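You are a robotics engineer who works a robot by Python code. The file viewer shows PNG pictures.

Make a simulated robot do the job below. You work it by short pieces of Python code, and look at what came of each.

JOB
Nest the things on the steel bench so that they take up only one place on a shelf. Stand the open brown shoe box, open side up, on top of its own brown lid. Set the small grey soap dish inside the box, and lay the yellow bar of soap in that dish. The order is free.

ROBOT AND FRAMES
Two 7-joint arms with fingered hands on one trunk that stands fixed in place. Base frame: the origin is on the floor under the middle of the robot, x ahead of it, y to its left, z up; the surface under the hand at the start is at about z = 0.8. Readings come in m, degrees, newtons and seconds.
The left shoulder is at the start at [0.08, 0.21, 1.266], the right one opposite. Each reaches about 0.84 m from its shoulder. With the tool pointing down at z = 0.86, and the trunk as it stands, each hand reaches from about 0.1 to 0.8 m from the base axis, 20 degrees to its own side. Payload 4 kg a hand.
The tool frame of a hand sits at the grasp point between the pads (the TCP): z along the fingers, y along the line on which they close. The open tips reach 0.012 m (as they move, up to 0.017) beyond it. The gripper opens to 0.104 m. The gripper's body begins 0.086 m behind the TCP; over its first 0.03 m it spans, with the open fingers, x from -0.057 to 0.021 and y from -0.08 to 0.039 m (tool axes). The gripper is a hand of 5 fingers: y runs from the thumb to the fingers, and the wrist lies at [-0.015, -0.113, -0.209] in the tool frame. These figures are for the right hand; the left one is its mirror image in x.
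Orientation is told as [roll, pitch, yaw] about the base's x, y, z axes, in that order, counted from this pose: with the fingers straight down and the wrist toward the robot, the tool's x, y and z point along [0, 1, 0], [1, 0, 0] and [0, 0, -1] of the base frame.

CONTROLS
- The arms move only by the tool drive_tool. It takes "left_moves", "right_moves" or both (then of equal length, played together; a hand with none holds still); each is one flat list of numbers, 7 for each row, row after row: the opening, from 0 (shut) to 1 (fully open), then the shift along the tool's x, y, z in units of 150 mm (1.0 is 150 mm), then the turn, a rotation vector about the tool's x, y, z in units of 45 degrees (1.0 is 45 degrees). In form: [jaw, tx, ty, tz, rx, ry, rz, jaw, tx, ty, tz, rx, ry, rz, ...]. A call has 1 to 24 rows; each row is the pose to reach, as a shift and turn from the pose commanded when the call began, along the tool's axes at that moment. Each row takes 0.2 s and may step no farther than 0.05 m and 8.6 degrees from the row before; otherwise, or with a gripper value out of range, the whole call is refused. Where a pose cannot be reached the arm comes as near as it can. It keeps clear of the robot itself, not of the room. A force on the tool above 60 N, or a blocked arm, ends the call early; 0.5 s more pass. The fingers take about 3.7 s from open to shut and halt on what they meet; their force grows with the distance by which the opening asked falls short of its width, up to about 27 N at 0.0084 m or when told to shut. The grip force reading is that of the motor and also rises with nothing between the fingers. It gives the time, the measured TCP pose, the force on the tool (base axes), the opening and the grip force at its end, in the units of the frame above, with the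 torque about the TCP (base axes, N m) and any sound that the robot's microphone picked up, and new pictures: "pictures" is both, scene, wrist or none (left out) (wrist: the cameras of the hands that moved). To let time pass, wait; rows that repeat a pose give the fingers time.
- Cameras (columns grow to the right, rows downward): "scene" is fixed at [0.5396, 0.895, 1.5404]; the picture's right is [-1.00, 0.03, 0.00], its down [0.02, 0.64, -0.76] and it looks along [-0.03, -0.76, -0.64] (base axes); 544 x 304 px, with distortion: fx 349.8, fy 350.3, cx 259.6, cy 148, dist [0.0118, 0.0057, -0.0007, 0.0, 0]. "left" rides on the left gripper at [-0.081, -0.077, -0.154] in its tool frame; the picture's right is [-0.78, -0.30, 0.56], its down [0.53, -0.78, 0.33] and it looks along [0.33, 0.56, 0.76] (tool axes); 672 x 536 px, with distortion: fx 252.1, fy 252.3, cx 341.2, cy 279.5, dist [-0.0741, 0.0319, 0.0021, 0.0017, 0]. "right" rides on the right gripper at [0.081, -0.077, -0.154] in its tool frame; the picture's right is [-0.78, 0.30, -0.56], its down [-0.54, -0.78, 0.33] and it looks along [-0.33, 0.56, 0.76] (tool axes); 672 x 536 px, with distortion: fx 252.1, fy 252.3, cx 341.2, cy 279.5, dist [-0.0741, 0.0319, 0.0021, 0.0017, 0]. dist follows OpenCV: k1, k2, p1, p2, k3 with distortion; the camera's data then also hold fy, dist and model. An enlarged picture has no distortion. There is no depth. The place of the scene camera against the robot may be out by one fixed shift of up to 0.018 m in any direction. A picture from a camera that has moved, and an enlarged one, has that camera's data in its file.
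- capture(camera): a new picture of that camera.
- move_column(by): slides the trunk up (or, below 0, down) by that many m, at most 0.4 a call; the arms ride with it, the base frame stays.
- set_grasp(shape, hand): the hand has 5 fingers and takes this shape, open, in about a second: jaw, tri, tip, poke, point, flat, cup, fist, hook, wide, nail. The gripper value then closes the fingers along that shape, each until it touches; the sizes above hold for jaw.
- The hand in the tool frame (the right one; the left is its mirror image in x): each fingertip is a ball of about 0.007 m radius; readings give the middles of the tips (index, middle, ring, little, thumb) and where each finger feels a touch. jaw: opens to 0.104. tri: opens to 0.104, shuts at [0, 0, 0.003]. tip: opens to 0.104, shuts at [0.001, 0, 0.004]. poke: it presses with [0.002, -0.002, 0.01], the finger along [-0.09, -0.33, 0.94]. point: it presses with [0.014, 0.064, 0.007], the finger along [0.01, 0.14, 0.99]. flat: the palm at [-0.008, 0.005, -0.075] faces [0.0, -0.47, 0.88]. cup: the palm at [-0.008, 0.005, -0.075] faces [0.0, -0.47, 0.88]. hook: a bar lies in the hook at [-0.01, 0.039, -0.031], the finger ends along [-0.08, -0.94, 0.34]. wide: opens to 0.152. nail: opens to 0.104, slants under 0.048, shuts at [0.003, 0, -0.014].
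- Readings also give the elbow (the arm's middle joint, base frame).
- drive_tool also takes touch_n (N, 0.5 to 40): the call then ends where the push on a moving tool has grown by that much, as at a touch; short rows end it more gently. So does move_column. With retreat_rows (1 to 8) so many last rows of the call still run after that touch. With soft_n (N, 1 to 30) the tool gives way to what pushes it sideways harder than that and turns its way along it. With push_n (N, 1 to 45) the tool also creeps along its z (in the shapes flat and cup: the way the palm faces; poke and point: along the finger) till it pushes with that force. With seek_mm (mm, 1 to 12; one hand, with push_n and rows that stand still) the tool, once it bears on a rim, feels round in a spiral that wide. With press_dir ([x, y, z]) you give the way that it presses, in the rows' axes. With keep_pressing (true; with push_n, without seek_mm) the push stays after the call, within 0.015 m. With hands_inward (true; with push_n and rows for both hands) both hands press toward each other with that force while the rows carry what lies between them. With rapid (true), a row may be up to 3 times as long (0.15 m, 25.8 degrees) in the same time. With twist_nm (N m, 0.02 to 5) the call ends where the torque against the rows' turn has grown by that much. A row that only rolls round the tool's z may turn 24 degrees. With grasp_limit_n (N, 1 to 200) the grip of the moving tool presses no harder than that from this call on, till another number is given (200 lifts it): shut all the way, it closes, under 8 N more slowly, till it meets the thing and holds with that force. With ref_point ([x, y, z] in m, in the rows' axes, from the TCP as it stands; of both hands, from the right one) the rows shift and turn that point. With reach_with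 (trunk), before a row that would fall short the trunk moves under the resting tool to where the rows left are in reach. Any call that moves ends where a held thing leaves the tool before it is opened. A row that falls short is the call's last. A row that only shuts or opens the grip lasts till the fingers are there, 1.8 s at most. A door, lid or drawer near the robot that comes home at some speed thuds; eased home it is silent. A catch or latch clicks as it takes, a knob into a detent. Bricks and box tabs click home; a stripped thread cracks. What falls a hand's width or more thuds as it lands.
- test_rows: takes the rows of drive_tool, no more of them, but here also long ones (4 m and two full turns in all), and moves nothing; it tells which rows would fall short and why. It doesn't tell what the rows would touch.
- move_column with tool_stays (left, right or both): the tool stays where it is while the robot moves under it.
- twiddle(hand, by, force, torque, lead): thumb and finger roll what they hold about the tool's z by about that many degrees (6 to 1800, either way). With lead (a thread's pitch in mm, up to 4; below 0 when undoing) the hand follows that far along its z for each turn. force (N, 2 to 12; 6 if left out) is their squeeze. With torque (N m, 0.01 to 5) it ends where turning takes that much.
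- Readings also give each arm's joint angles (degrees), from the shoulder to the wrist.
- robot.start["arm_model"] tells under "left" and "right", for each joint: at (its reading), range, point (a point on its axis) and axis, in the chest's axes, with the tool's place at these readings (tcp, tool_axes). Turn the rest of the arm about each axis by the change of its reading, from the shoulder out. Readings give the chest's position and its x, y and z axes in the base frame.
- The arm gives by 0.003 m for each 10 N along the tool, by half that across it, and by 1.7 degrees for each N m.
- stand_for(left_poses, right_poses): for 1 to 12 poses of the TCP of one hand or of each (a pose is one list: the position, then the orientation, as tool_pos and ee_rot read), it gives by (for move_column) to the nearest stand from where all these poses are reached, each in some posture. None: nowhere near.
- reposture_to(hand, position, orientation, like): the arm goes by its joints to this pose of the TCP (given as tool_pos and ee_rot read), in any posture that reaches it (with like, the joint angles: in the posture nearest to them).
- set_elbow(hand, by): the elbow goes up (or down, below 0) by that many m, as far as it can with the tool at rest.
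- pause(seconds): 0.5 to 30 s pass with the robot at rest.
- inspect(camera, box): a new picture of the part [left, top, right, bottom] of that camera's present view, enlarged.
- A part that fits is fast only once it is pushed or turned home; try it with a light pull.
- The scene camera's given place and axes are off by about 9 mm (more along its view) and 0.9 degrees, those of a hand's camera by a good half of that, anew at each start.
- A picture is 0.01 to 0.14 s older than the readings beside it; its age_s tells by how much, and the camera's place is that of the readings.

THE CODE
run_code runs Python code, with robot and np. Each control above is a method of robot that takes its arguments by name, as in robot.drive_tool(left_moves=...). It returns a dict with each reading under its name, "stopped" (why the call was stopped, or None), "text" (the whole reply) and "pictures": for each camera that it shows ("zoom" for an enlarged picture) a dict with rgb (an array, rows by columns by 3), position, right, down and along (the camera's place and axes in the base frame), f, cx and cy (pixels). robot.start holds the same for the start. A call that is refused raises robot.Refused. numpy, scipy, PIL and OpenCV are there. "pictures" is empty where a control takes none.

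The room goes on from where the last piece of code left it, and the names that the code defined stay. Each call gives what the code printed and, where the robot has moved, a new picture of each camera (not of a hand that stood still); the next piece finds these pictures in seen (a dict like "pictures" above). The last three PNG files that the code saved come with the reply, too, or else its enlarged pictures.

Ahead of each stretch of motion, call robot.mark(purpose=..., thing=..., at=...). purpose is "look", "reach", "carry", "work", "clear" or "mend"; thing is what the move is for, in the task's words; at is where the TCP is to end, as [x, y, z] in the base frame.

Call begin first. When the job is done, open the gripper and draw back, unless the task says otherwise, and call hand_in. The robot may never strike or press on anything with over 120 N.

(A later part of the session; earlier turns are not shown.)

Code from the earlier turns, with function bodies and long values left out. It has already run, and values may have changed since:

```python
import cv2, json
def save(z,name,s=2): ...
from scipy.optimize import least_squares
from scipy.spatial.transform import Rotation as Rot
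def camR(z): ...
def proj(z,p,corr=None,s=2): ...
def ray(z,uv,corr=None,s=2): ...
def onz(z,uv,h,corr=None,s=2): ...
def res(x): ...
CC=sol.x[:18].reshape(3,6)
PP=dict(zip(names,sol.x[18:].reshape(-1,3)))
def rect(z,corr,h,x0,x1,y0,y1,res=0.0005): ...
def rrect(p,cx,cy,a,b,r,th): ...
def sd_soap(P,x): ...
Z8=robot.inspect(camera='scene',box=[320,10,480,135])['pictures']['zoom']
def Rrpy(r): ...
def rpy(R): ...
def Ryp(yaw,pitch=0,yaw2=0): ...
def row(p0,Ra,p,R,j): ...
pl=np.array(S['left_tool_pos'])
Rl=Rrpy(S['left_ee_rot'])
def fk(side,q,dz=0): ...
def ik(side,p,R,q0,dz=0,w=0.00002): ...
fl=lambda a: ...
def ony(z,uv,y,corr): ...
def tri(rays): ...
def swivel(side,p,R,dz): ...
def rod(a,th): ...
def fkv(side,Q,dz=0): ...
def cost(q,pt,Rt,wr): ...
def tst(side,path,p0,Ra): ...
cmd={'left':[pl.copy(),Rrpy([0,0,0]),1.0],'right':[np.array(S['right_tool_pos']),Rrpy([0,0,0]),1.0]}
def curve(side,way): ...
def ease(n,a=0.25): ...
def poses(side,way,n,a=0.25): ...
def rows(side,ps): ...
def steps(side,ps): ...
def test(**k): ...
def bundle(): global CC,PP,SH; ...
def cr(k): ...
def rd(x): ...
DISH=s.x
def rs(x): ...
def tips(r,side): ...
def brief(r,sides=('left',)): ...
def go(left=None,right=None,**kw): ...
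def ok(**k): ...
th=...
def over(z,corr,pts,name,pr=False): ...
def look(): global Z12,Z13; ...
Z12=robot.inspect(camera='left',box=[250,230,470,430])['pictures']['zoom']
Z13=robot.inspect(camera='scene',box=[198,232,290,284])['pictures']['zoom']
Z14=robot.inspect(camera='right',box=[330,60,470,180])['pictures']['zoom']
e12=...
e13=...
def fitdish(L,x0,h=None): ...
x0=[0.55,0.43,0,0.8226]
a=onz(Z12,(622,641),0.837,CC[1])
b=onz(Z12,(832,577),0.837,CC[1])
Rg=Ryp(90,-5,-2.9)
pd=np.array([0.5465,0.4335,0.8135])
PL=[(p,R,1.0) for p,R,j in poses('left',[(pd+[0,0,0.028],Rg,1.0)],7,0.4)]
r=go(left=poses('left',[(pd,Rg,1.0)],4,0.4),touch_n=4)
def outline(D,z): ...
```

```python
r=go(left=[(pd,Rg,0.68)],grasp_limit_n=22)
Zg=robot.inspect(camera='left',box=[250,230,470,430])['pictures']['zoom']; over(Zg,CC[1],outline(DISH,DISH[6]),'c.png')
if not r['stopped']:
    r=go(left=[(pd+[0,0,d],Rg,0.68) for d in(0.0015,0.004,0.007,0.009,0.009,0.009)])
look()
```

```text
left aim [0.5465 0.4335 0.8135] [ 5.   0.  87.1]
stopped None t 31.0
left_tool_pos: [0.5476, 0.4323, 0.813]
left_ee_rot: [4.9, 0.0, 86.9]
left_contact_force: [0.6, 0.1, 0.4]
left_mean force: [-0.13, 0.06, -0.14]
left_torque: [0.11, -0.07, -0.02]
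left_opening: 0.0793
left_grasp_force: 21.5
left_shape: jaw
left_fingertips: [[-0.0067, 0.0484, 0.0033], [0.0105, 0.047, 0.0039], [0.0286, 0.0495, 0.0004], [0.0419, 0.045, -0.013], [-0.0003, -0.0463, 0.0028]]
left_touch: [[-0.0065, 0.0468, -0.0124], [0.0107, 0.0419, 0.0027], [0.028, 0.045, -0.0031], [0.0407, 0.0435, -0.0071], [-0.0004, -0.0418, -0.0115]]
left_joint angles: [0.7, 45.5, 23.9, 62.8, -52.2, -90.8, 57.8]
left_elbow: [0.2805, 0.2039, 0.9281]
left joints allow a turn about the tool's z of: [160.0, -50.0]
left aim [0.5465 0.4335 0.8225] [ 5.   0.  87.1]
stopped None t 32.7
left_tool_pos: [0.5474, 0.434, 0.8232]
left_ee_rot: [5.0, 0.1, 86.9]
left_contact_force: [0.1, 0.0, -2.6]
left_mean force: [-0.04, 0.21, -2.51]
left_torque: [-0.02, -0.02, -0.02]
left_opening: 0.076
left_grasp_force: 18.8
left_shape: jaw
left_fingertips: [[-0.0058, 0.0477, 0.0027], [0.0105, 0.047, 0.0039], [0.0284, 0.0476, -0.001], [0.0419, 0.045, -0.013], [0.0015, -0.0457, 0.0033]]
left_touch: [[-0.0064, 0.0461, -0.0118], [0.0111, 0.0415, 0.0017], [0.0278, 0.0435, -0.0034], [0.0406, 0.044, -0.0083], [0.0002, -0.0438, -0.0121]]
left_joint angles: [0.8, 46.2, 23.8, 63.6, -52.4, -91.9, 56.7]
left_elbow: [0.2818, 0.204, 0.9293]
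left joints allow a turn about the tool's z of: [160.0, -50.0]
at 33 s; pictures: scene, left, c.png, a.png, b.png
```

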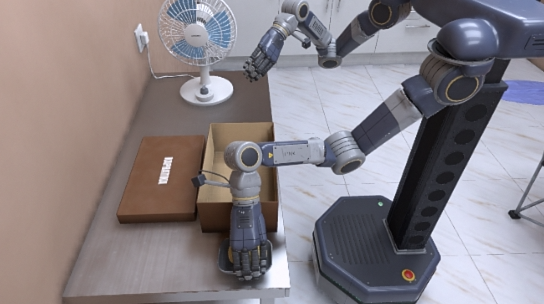

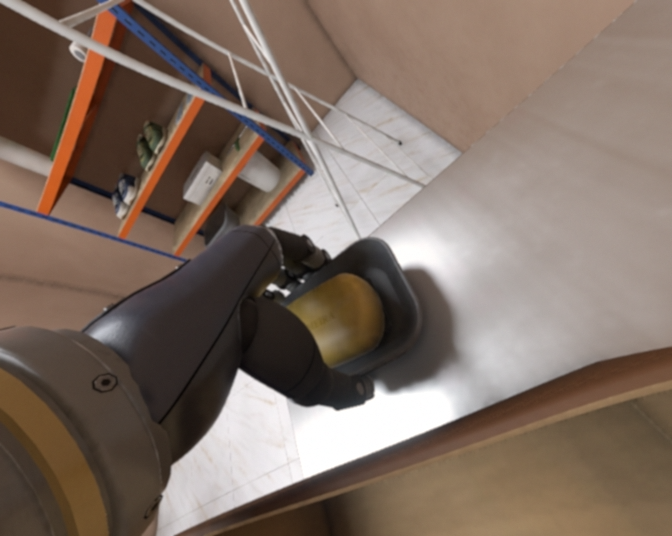

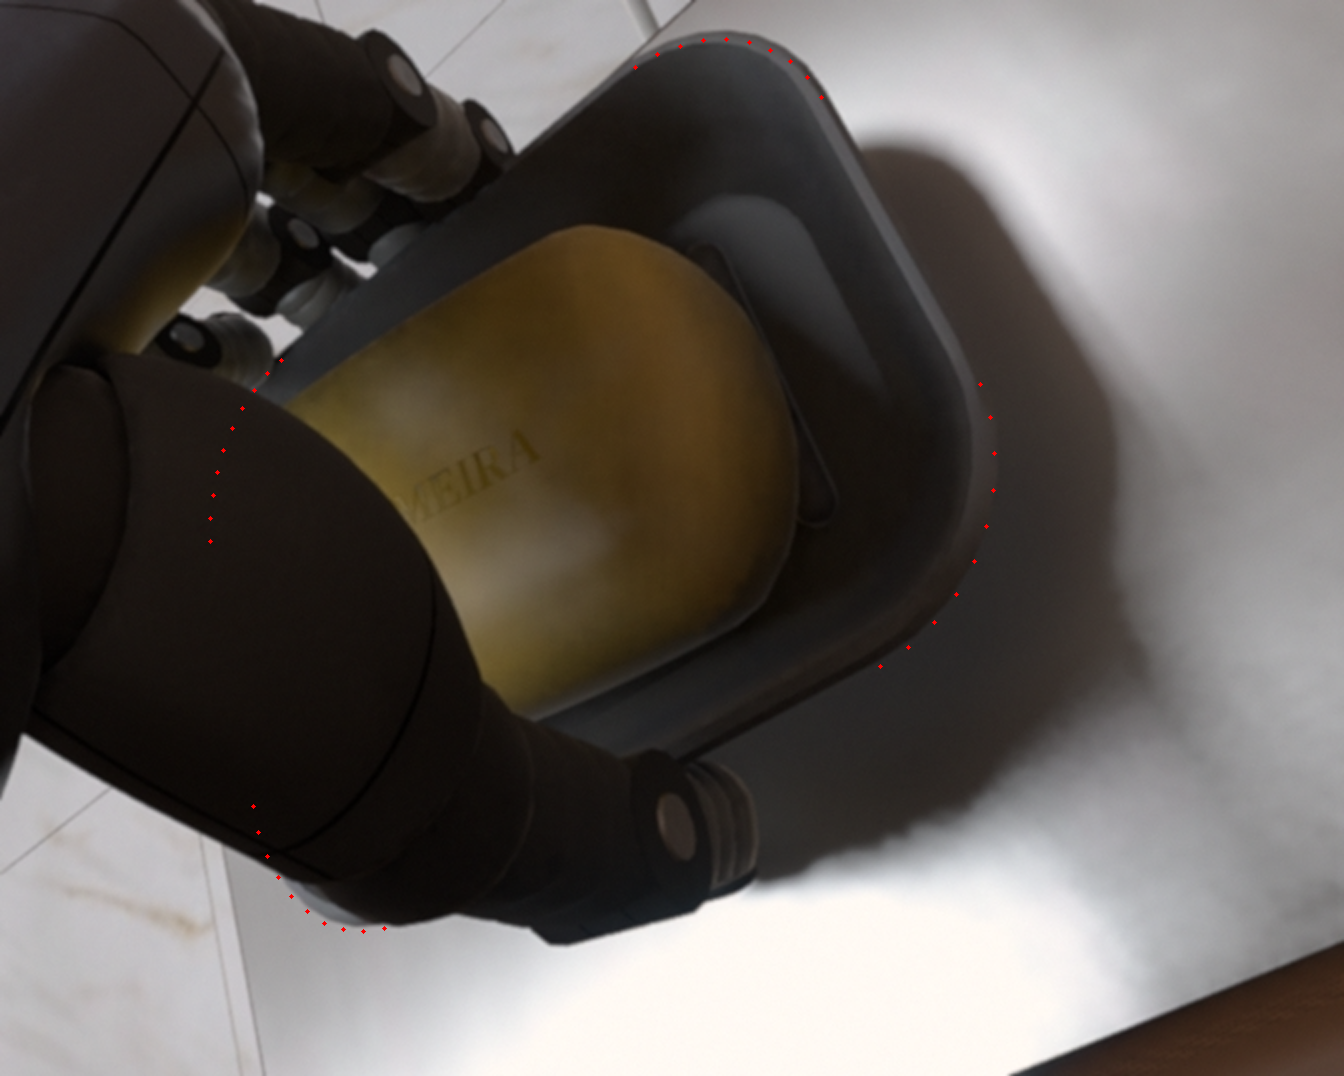

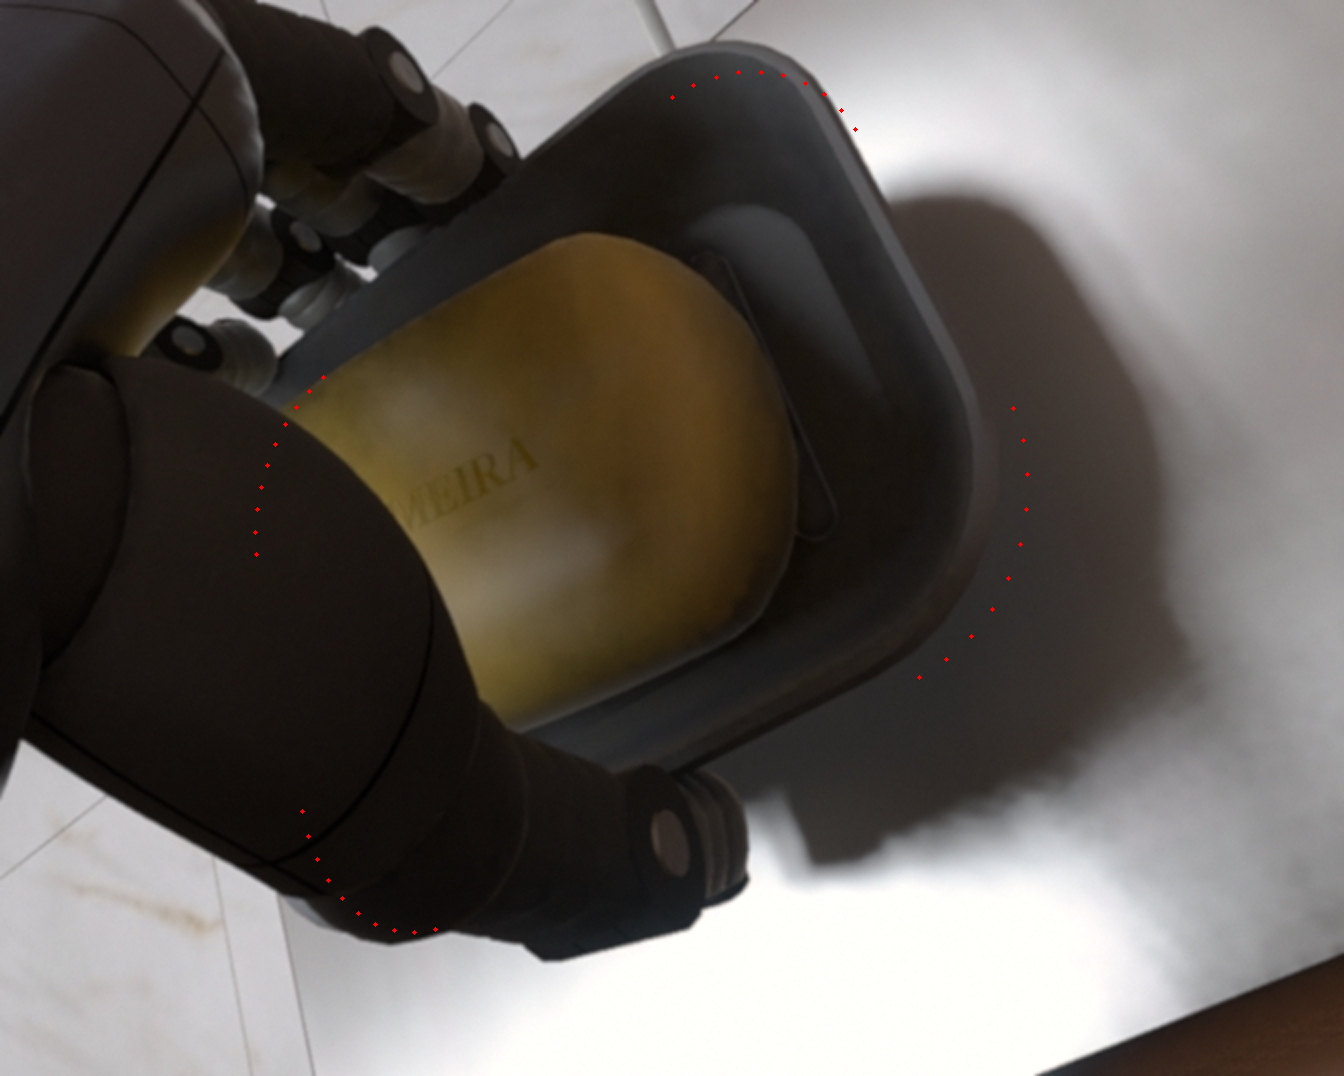

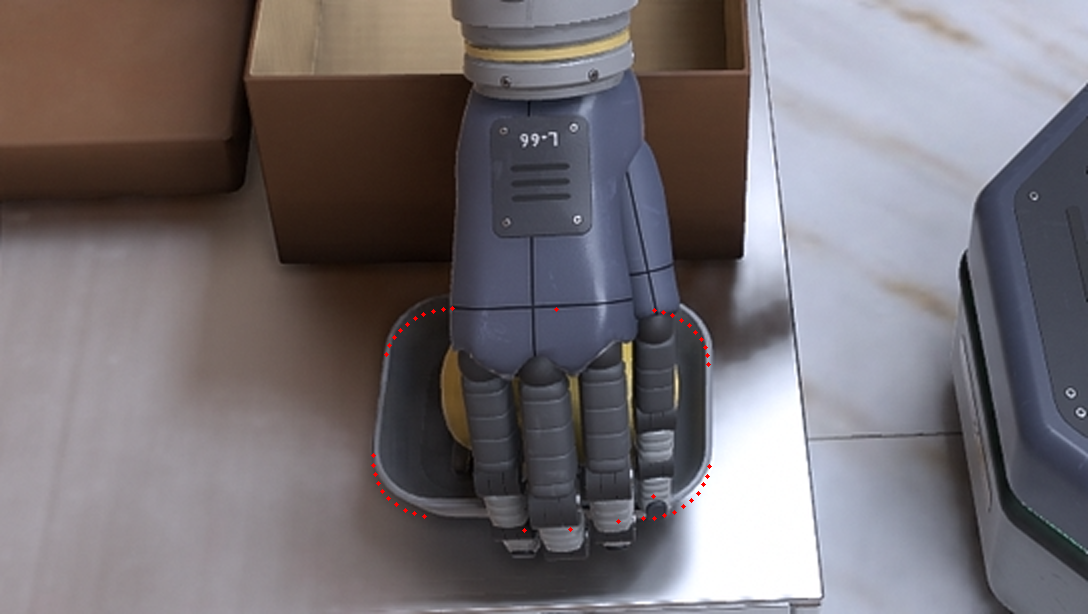

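```python
Za_=Z12
r=robot.pause(seconds=1.5); brief(r)
look()
def flow(A,B,pts,w=22):
    g=lambda z: cv2.cvtColor(z['rgb'],cv2.COLOR_RGB2GRAY)
    p=(np.array(pts,np.float32)/2).reshape(-1,1,2)
    q,_,_=cv2.calcOpticalFlowPyrLK(g(A),g(B),p,None,winSize=(2*w+1,2*w+1)); return np.round(2*(q-p).reshape(-1,2),1).tolist()
FP=[(740,50),(590,240),(670,845),(490,135),(190,345),(480,485)]
print(flow(Zg,Za_,FP)); print(flow(Za_,Z12,FP))
```

```text
stopped None t 34.2
left_tool_pos: [0.5474, 0.434, 0.8231]
left_ee_rot: [5.0, 0.1, 86.9]
left_contact_force: [0.0, -0.4, -3.1]
left_mean force: [-0.1, 0.06, -2.52]
left_torque: [0.01, -0.03, -0.01]
left_opening: 0.0757
left_grasp_force: 16.0
left_shape: jaw
left_fingertips: [[-0.0058, 0.0477, 0.0027], [0.0105, 0.047, 0.0039], [0.0285, 0.0491, 0.001], [0.0419, 0.045, -0.013], [0.0, -0.0462, 0.003]]
left_touch: [[-0.0063, 0.0466, -0.0124], [0.0115, 0.0415, 0.0021], [0.0285, 0.0454, -0.0043], [0.0409, 0.0439, -0.0083], [-0.0001, -0.0444, -0.012]]
left_joint angles: [0.8, 46.2, 23.8, 63.6, -52.4, -91.9, 56.7]
left_elbow: [0.2818, 0.204, 0.9293]
[[3.799999952316284, 9.399999618530273], [0.10000000149011612, 7.599999904632568], [-6.300000190734863, 16.600000381469727], [5.699999809265137, 4.400000095367432], [0.5, 4.199999809265137], [-1.7999999523162842, 5.900000095367432]]
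[[2.299999952316284, -3.4000000953674316], [-0.699999988079071, -3.0999999046325684], [1.399999976158142, -4.699999809265137], [-1.600000023841858, -2.5], [0.10000000149011612, 0.10000000149011612], [-0.5, -2.799999952316284]]
at 34 s; pictures: scene, a.png, b.png
```

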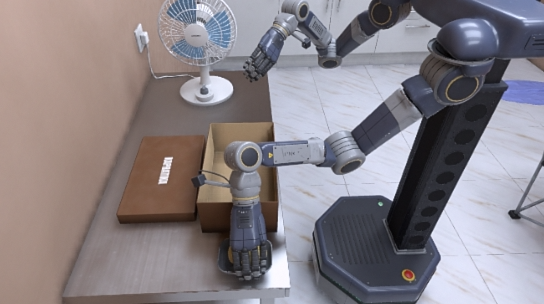

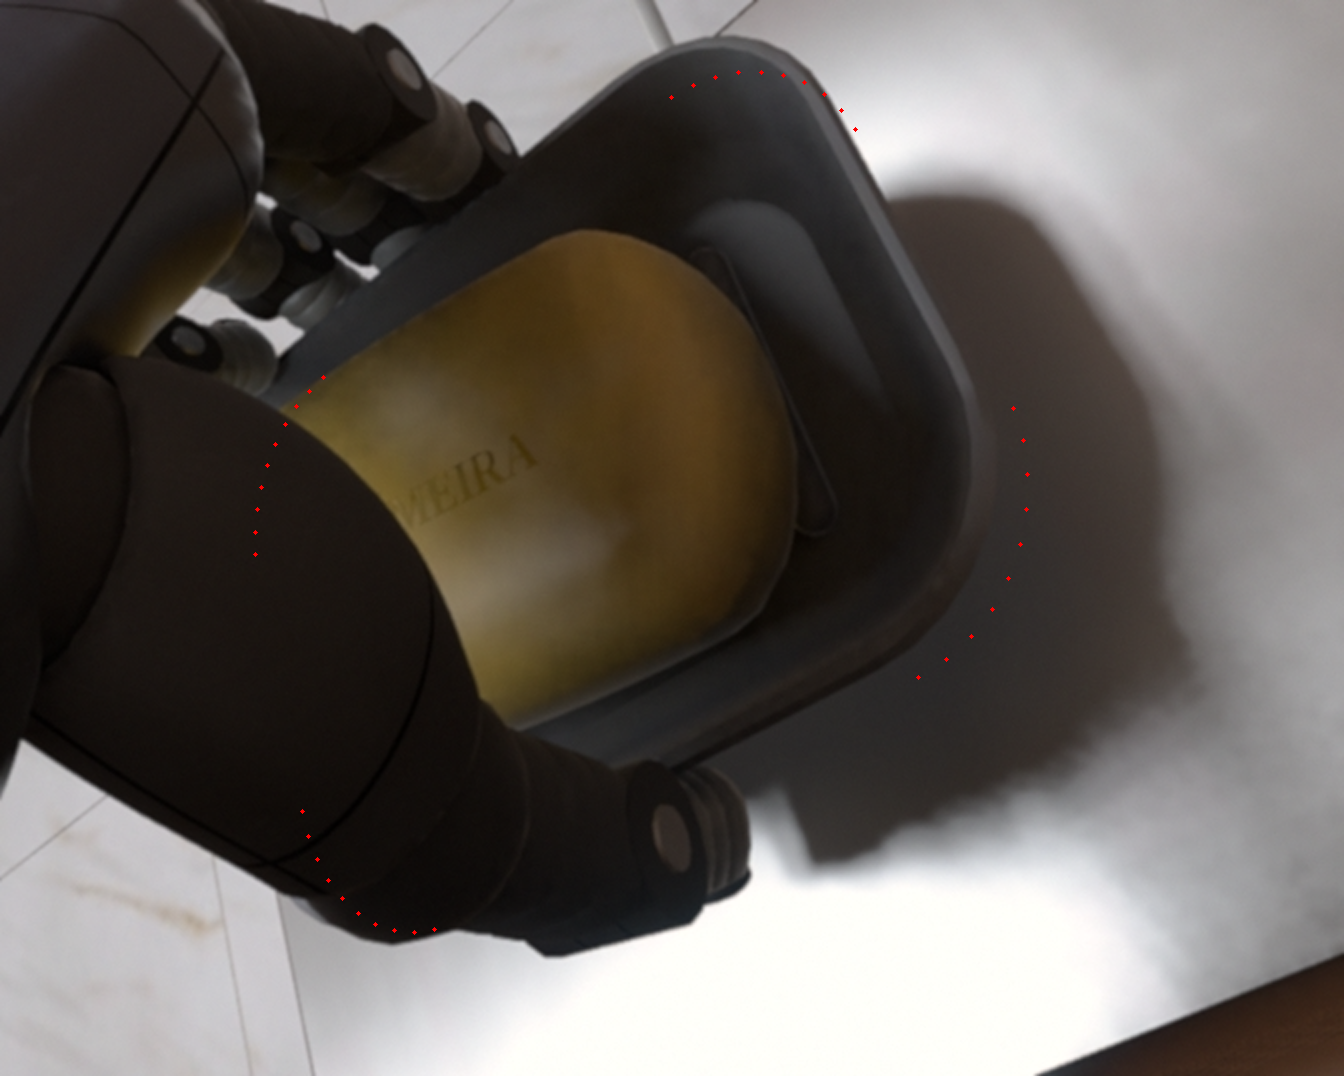

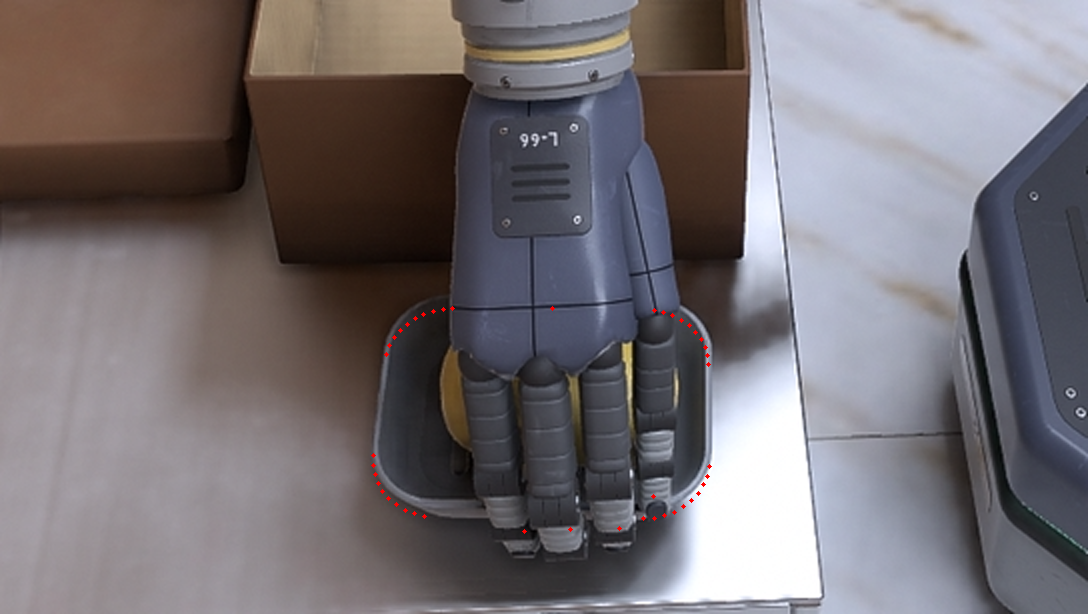

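```python
cmd['left'][0]=np.array([0.5472,0.4336,0.8228])
robot.mark(purpose='carry',thing='small grey soap dish',at=[0.559,0.208,0.818])
Rb=Ryp(90,-5,-1.9); J=0.6
PL=poses('left',[([0.5475,0.434,0.895],Rg,J),([0.549,0.42,0.945],Rg,J),([0.553,0.345,0.955],Rg,J),([0.558,0.255,0.948],Rb,J),([0.559,0.212,0.903],Rb,J),([0.559,0.208,0.832],Rb,J)],24,0.2)
PL=[(p,R,J) for p,R,j in PL]
if ok(left=PL):
    r=go(left=PL,grasp_limit_n=20)
    Za_=Z12
    Z12=robot.inspect(camera='left',box=[250,230,470,430])['pictures']['zoom']; over(Z12,CC[1],{},'a.png'); print(flow(Za_,Z12,FP))
    Z13=robot.inspect(camera='scene',box=[160,110,320,240])['pictures']['zoom']; over(Z13,CC[0],PP,'b.png')
```

```text
{'left': (np.float64(0.026), np.float64(0.4))} every row is in reach
left aim [0.559 0.208 0.832] [ 5.   0.  88.1]
stopped None t 39.5
left_tool_pos: [0.559, 0.2059, 0.83]
left_ee_rot: [4.9, 0.0, 88.0]
left_contact_force: [-0.1, -0.5, -1.9]
left_torque: [0.01, -0.01, 0.03]
left_opening: 0.0748
left_grasp_force: 20.2
left_shape: jaw
left_fingertips: [[-0.0058, 0.0477, 0.0027], [0.0105, 0.047, 0.0039], [0.0273, 0.0478, -0.0001], [0.0419, 0.045, -0.013], [0.0011, -0.0453, 0.003]]
left_touch: [[-0.008, 0.0461, -0.0118], [0.0111, 0.0425, 0.0019], [0.0278, 0.0448, -0.0039], [0.0412, 0.0441, -0.0081], [-0.0006, -0.0447, -0.012]]
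left_joint angles: [-35.8, 55.5, 47.5, 59.5, -75.9, -98.6, 75.2]
left_elbow: [0.2679, 0.0561, 0.9691]
left joints allow a turn about the tool's z of: [220.0, -50.0]
[[-23.600000381469727, 16.799999237060547], [-20.600000381469727, -20.899999618530273], [-2.5, 0.20000000298023224], [-1.100000023841858, 3.0999999046325684], [30.700000762939453, -31.0], [-143.89999389648438, -151.89999389648438]]
at 39 s; pictures: scene, left, a.png, b.png
```

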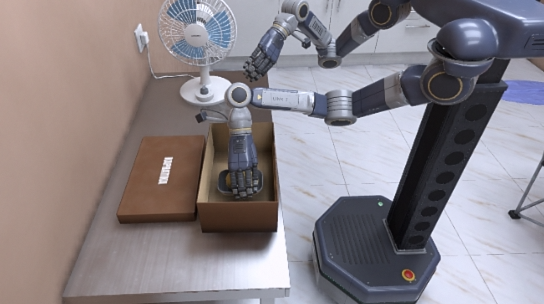

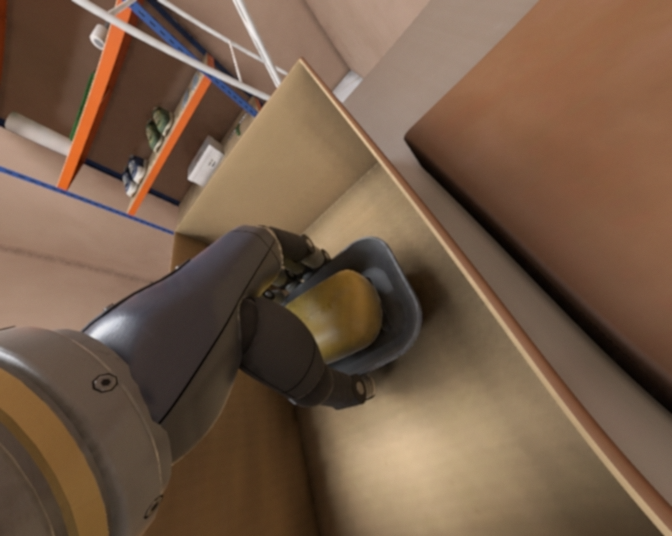

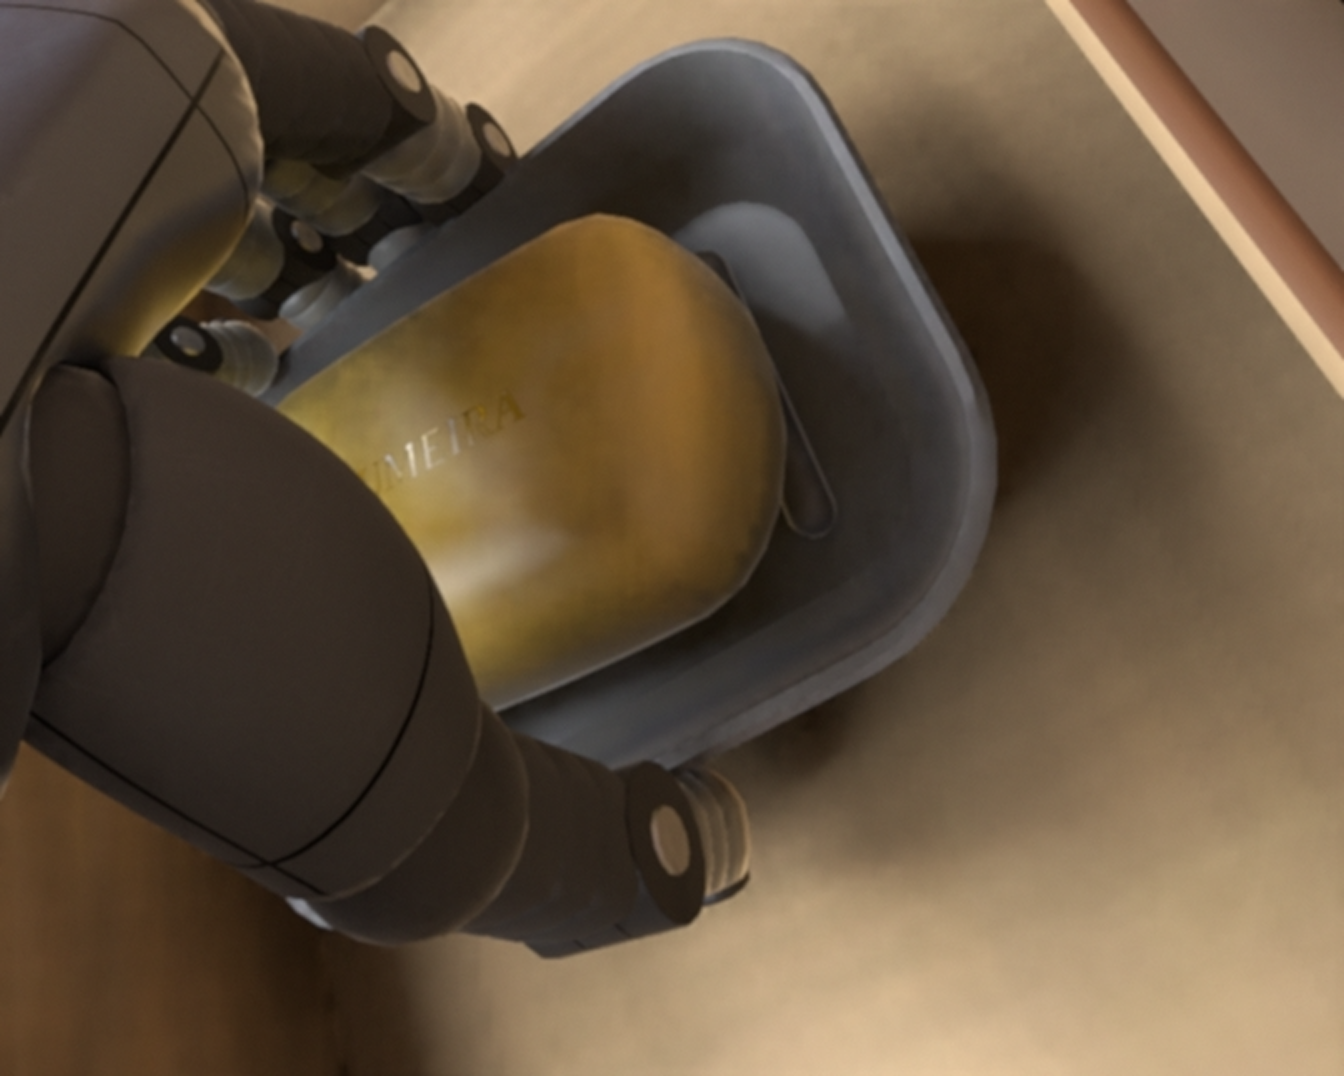

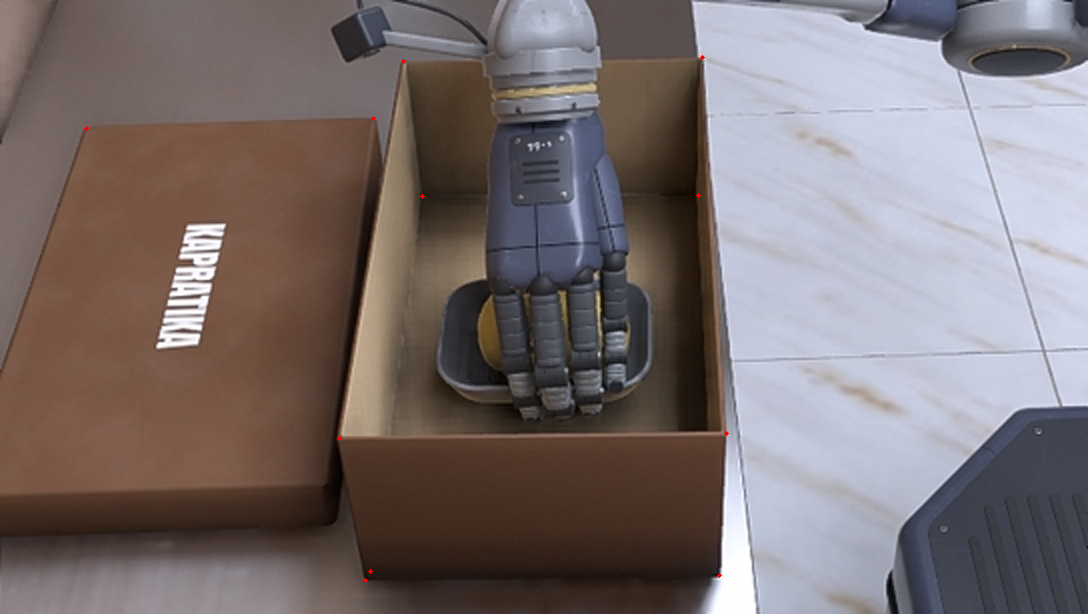

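```python
cmd['left'][0]=np.array([0.559,0.2065,0.8306])
r=go(left=poses('left',[([0.559,0.2065,0.8155],Rb,J)],6,0.4),touch_n=3)
if r['stopped'] or r['left_contact_force'][2]>-1.2:
    robot.mark(purpose='clear',thing='small grey soap dish',at=[0.559,0.209,0.86])
    r=go(left=[(cmd['left'][0],cmd['left'][1],1.0)])
Z12=robot.inspect(camera='left',box=[250,230,470,430])['pictures']['zoom']; over(Z12,CC[1],{},'a.png')
```

```text
left aim [0.559  0.2065 0.8155] [ 5.   0.  88.1]
stopped None t 41.1
left_tool_pos: [0.5597, 0.2065, 0.816]
left_ee_rot: [4.9, 0.1, 88.0]
left_contact_force: [-0.6, 0.1, -2.4]
left_torque: [0.01, -0.02, 0.04]
left_opening: 0.0748
left_grasp_force: 20.2
left_shape: jaw
left_fingertips: [[-0.0058, 0.0477, 0.0027], [0.0105, 0.047, 0.0039], [0.0276, 0.0473, -0.0004], [0.0419, 0.045, -0.013], [0.0005, -0.0463, 0.0033]]
left_touch: [[-0.0073, 0.0457, -0.0123], [0.0109, 0.0419, 0.0016], [0.0282, 0.0437, -0.0042], [0.0403, 0.044, -0.0079], [0.0004, -0.0435, -0.012]]
left_joint angles: [-35.6, 54.3, 47.8, 58.4, -75.1, -97.4, 76.7]
left_elbow: [0.2629, 0.0611, 0.9638]
left joints allow a turn about the tool's z of: [210.0, -50.0]
at 41 s; pictures: scene, left, a.png
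```

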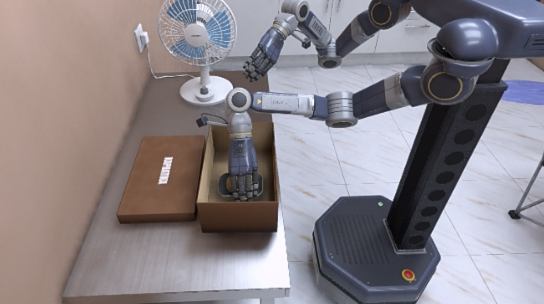

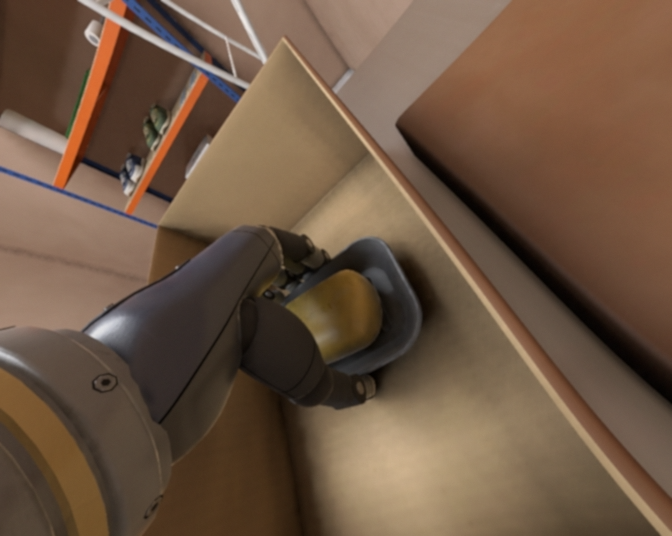

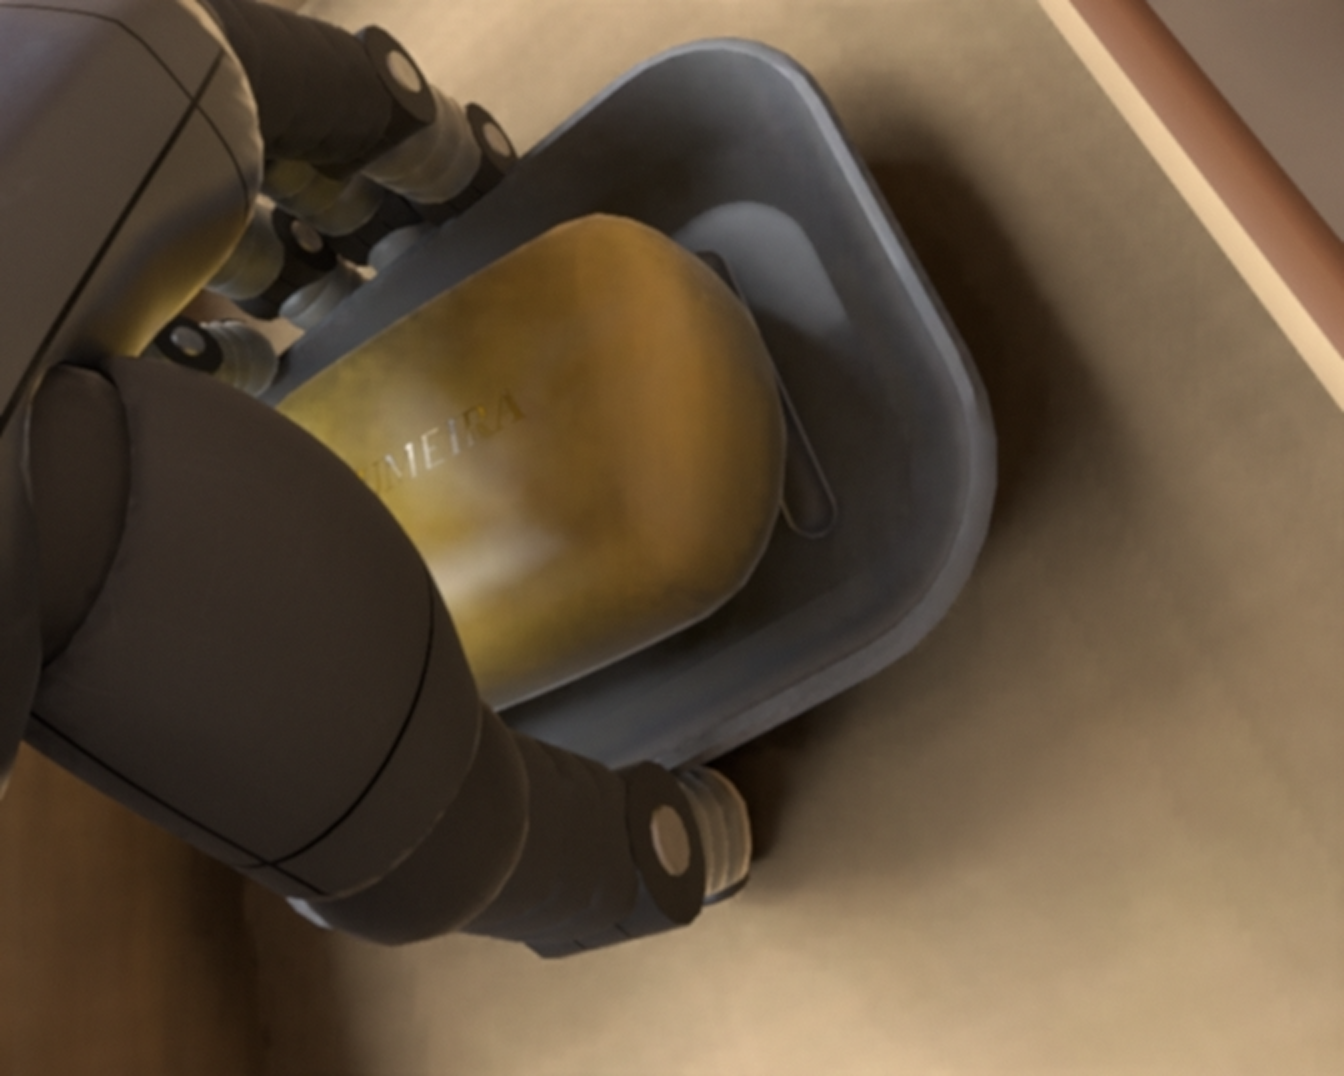

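```python
robot.mark(purpose='carry',thing='small grey soap dish',at=[0.559,0.2065,0.814])
p=cmd['left'][0].copy()
r=go(left=[(p-[0,0,d],Rb,J) for d in(0.001,0.002,0.003)],touch_n=2.5)
if r['stopped'] or r['left_contact_force'][2]>-1.2:
    robot.mark(purpose='clear',thing='small grey soap dish',at=[0.559,0.209,0.86])
    r=go(left=[(cmd['left'][0],cmd['left'][1],1.0)])
Z12=robot.inspect(camera='left',box=[250,230,470,430])['pictures']['zoom']; over(Z12,CC[1],{},'a.png')
```

```text
left aim [0.559  0.2065 0.8125] [ 5.   0.  88.1]
stopped stopped in row 3 (left hand): the force on the tool changed by as much as was asked; the commanded pose now lies on the row's line, as far along as the tool got t 42.2
left_tool_pos: [0.5598, 0.2063, 0.8159]
left_ee_rot: [4.8, -0.1, 88.0]
left_contact_force: [0.3, 0.5, -2.1]
left_torque: [0.05, -0.06, 0.01]
left_opening: 0.0767
left_grasp_force: 20.2
left_shape: jaw
left_fingertips: [[-0.006, 0.0492, 0.0042], [0.0105, 0.047, 0.0039], [0.0276, 0.0473, -0.0004], [0.0419, 0.045, -0.013], [0.0005, -0.0463, 0.0033]]
left_touch: [[-0.0074, 0.0459, -0.0114], [0.0112, 0.0416, 0.0004], [0.0285, 0.0436, -0.0041], [0.0413, 0.0439, -0.0079], [-0.0013, -0.0435, -0.0116]]
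left_joint angles: [-35.6, 54.3, 47.8, 58.3, -75.1, -97.3, 76.9]
left_elbow: [0.2629, 0.0611, 0.9638]
left joints allow a turn about the tool's z of: [210.0, -50.0]
stopped in row 3 (left hand): the force on the tool changed by as much as was asked; the commanded pose now lies on the row's line, as far along as the tool got
left aim [0.5598 0.2063 0.8159] [ 4.8 -0.1 88. ]
stopped None t 45.3
left_tool_pos: [0.5591, 0.2073, 0.8158]
left_ee_rot: [4.9, 0.0, 88.0]
left_contact_force: [-0.9, 0.1, 0.5]
left_mean force: [-0.06, 0.38, -0.05]
left_torque: [0.01, -0.03, 0.01]
left_opening: 0.0953
left_grasp_force: 0.1
left_shape: jaw
left_fingertips: [[-0.0053, 0.059, 0.0027], [0.0109, 0.0591, 0.0029], [0.0284, 0.0602, 0.0003], [0.0434, 0.0578, -0.0188], [0.0004, -0.0593, 0.0008]]
left_joint angles: [-35.5, 54.3, 47.8, 58.1, -75.1, -97.3, 76.8]
left_elbow: [0.2629, 0.0611, 0.9638]
left joints allow a turn about the tool's z of: [210.0, -50.0]
at 45 s; pictures: scene, left, a.png
```

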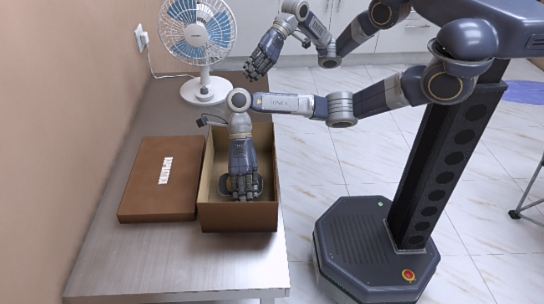

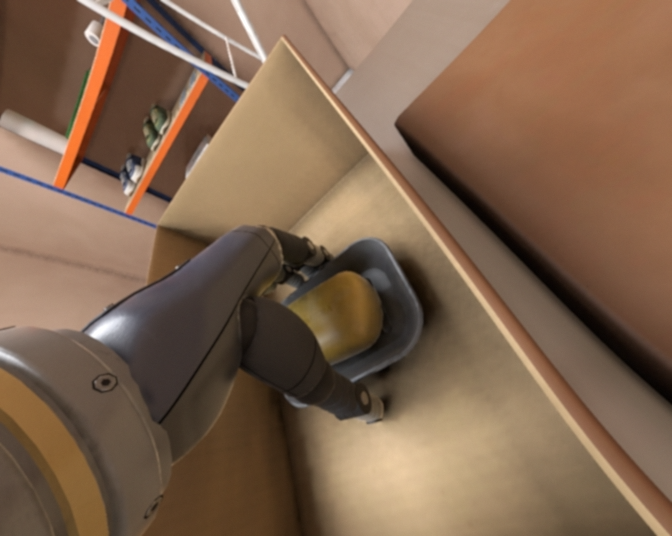

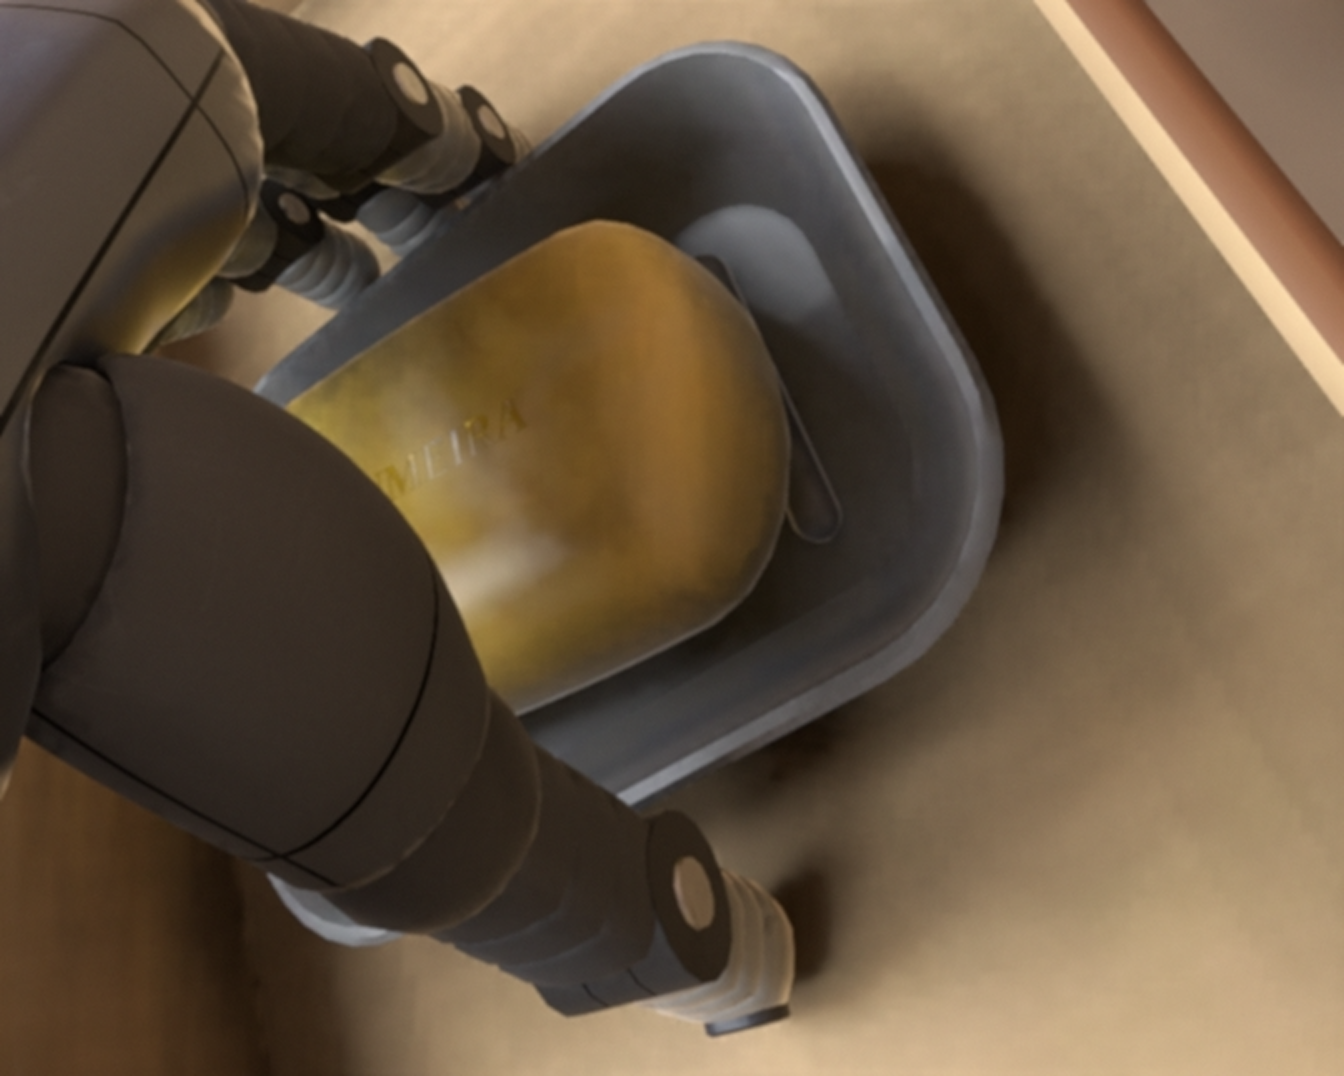

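```python
for u in[(435,400),(480,380),(530,350)]:
    print([Rl.T@(ony(Z8,u,pl[1]+x,CC[0])-pl) for x in(0.045,0.055)])
BC=np.array([0.557,0.1947,0]); BY=-1.65; LC=np.array([0.7752,0.1505,0]); LY=0.0
def grip(C,yaw,side,z):
    e=Rot.from_euler('z',yaw,degrees=True).apply([0,0.1532,0])*(1 if side=='left' else -1)
    return C+e+[0,0,z], Ryp(90,33 if side=='left' else 45,yaw)
gl,Rgl=grip(BC,BY,'left',0.896); gr,Rgr=grip(BC,BY,'right',0.888)
el,Rel=grip(LC,LY,'left',0.930); er,Rer=grip(LC,LY,'right',0.922)
cmd['right'][0]=np.array([0.5188,-0.121,0.9963]); cmd['left'][0]=np.array([0.5594,0.2068,0.8158])
PL=poses('left',[([0.5594,0.2095,0.858],Rb,1.0),([0.56,0.222,0.92],Ryp(90,6,BY),0.85),([0.5605,0.268,0.955],Ryp(90,20,BY),0.62),(gl+[0,0,0.052],Rgl,0.42)],17,0.25)
PR=[tuple(cmd['right'])]*6+poses('right',[(gr+[0,0,0.056],Rgr,0.42)],11,0.35)
ok(left=PL,right=PR)
ok(left=PL+[(gl,Rgl,0.4),(gl+[0,0,0.055],Rgl,0),(el+[0,0,0.02],Rel,0),(el,Rel,0),(el+[-0.02,0,0.06],Rel,0.4)],right=PR+[(gr,Rgr,0.4),(gr+[0,0,0.055],Rgr,0),(er+[0,0,0.02],Rer,0),(er,Rer,0),(er+[-0.02,0,0.06],Rer,0.4)])
```

```text
[array([ 0.0448,  0.0107, -0.0712]), array([ 0.0547,  0.015 , -0.0775])]
[array([ 0.0447, -0.0024, -0.0783]), array([ 0.0547,  0.0021, -0.0844])]
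[array([ 0.0447, -0.016 , -0.0889]), array([ 0.0547, -0.0112, -0.0947])]
{'left': (np.float64(0.021), np.float64(4.4)), 'right': (np.float64(0.024), np.float64(0.5))} every row is in reach
{'left': (np.float64(0.218), np.float64(4.4)), 'right': (np.float64(0.227), np.float64(1.6))} every row is in reach
at 47 s; pictures: scene
```

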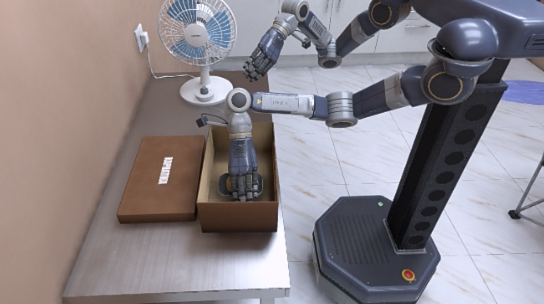

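```python
robot.mark(purpose='reach',thing='open brown shoe box',at=fl(gl))
r=go(left=PL,right=PR)
def edge(a,b,n=12): return {f'{a}{b}{i}':PP[a]+(PP[b]-PP[a])*i/n for i in range(n+1)}
RIM={**edge('A','B'),**edge('B','C'),**edge('C','D'),**edge('D','A')}
Z12=robot.inspect(camera='left',box=[200,200,520,500])['pictures']['zoom']; over(Z12,CC[1],{**RIM,**tips(r,'left')},'a.png')
Z14=robot.inspect(camera='right',box=[150,180,470,480])['pictures']['zoom']; over(Z14,CC[2],{**RIM,**tips(r,'right')},'b.png')
Z13=robot.inspect(camera='scene',box=[160,90,320,240])['pictures']['zoom']; over(Z13,CC[0],{**RIM,**tips(r,'right')},'c.png')
```

```text
left aim [0.5614 0.3478 0.948 ] [-33.    -0.    88.35]
right aim [0.5526 0.0416 0.944 ] [-45.    -0.    88.35]
stopped None t 51.9
left_tool_pos: [0.5613, 0.3479, 0.9473]
left_ee_rot: [-32.8, 0.0, 88.2]
left_contact_force: [0.5, 0.1, -0.1]
left_torque: [-0.02, 0.02, 0.0]
left_opening: 0.0434
left_grasp_force: 0.1
left_shape: jaw
left_fingertips: [[-0.0057, 0.0287, 0.0035], [0.011, 0.029, 0.0035], [0.0277, 0.0295, -0.0003], [0.0414, 0.0321, -0.0122], [-0.0001, -0.0297, 0.0025]]
left_joint angles: [-32.5, 46.3, 51.5, 100.7, -55.1, -78.3, 60.0]
left_elbow: [0.2489, 0.0843, 0.9329]
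right_tool_pos: [0.5533, 0.0411, 0.9453]
right_ee_rot: [-44.9, -0.1, 88.3]
right_contact_force: [1.2, -1.0, 0.4]
right_torque: [-0.01, 0.02, 0.02]
right_opening: 0.0446
right_grasp_force: 0.1
right_shape: jaw
right_fingertips: [[0.006, 0.0303, 0.0045], [-0.0105, 0.0295, 0.0038], [-0.0268, 0.0301, 0.0], [-0.0429, 0.0319, -0.0119], [-0.0004, -0.0302, 0.0029]]
right_joint angles: [16.3, 48.2, -56.7, 98.4, 35.6, -65.3, -47.9]
right_elbow: [0.2822, -0.2868, 0.9429]
left joints allow a turn about the tool's z of: [280.0, -150.0]
right joints allow a turn about the tool's z of: [100.0, -150.0]
at 52 s; pictures: scene, right, left, a.png, b.png, c.png
```

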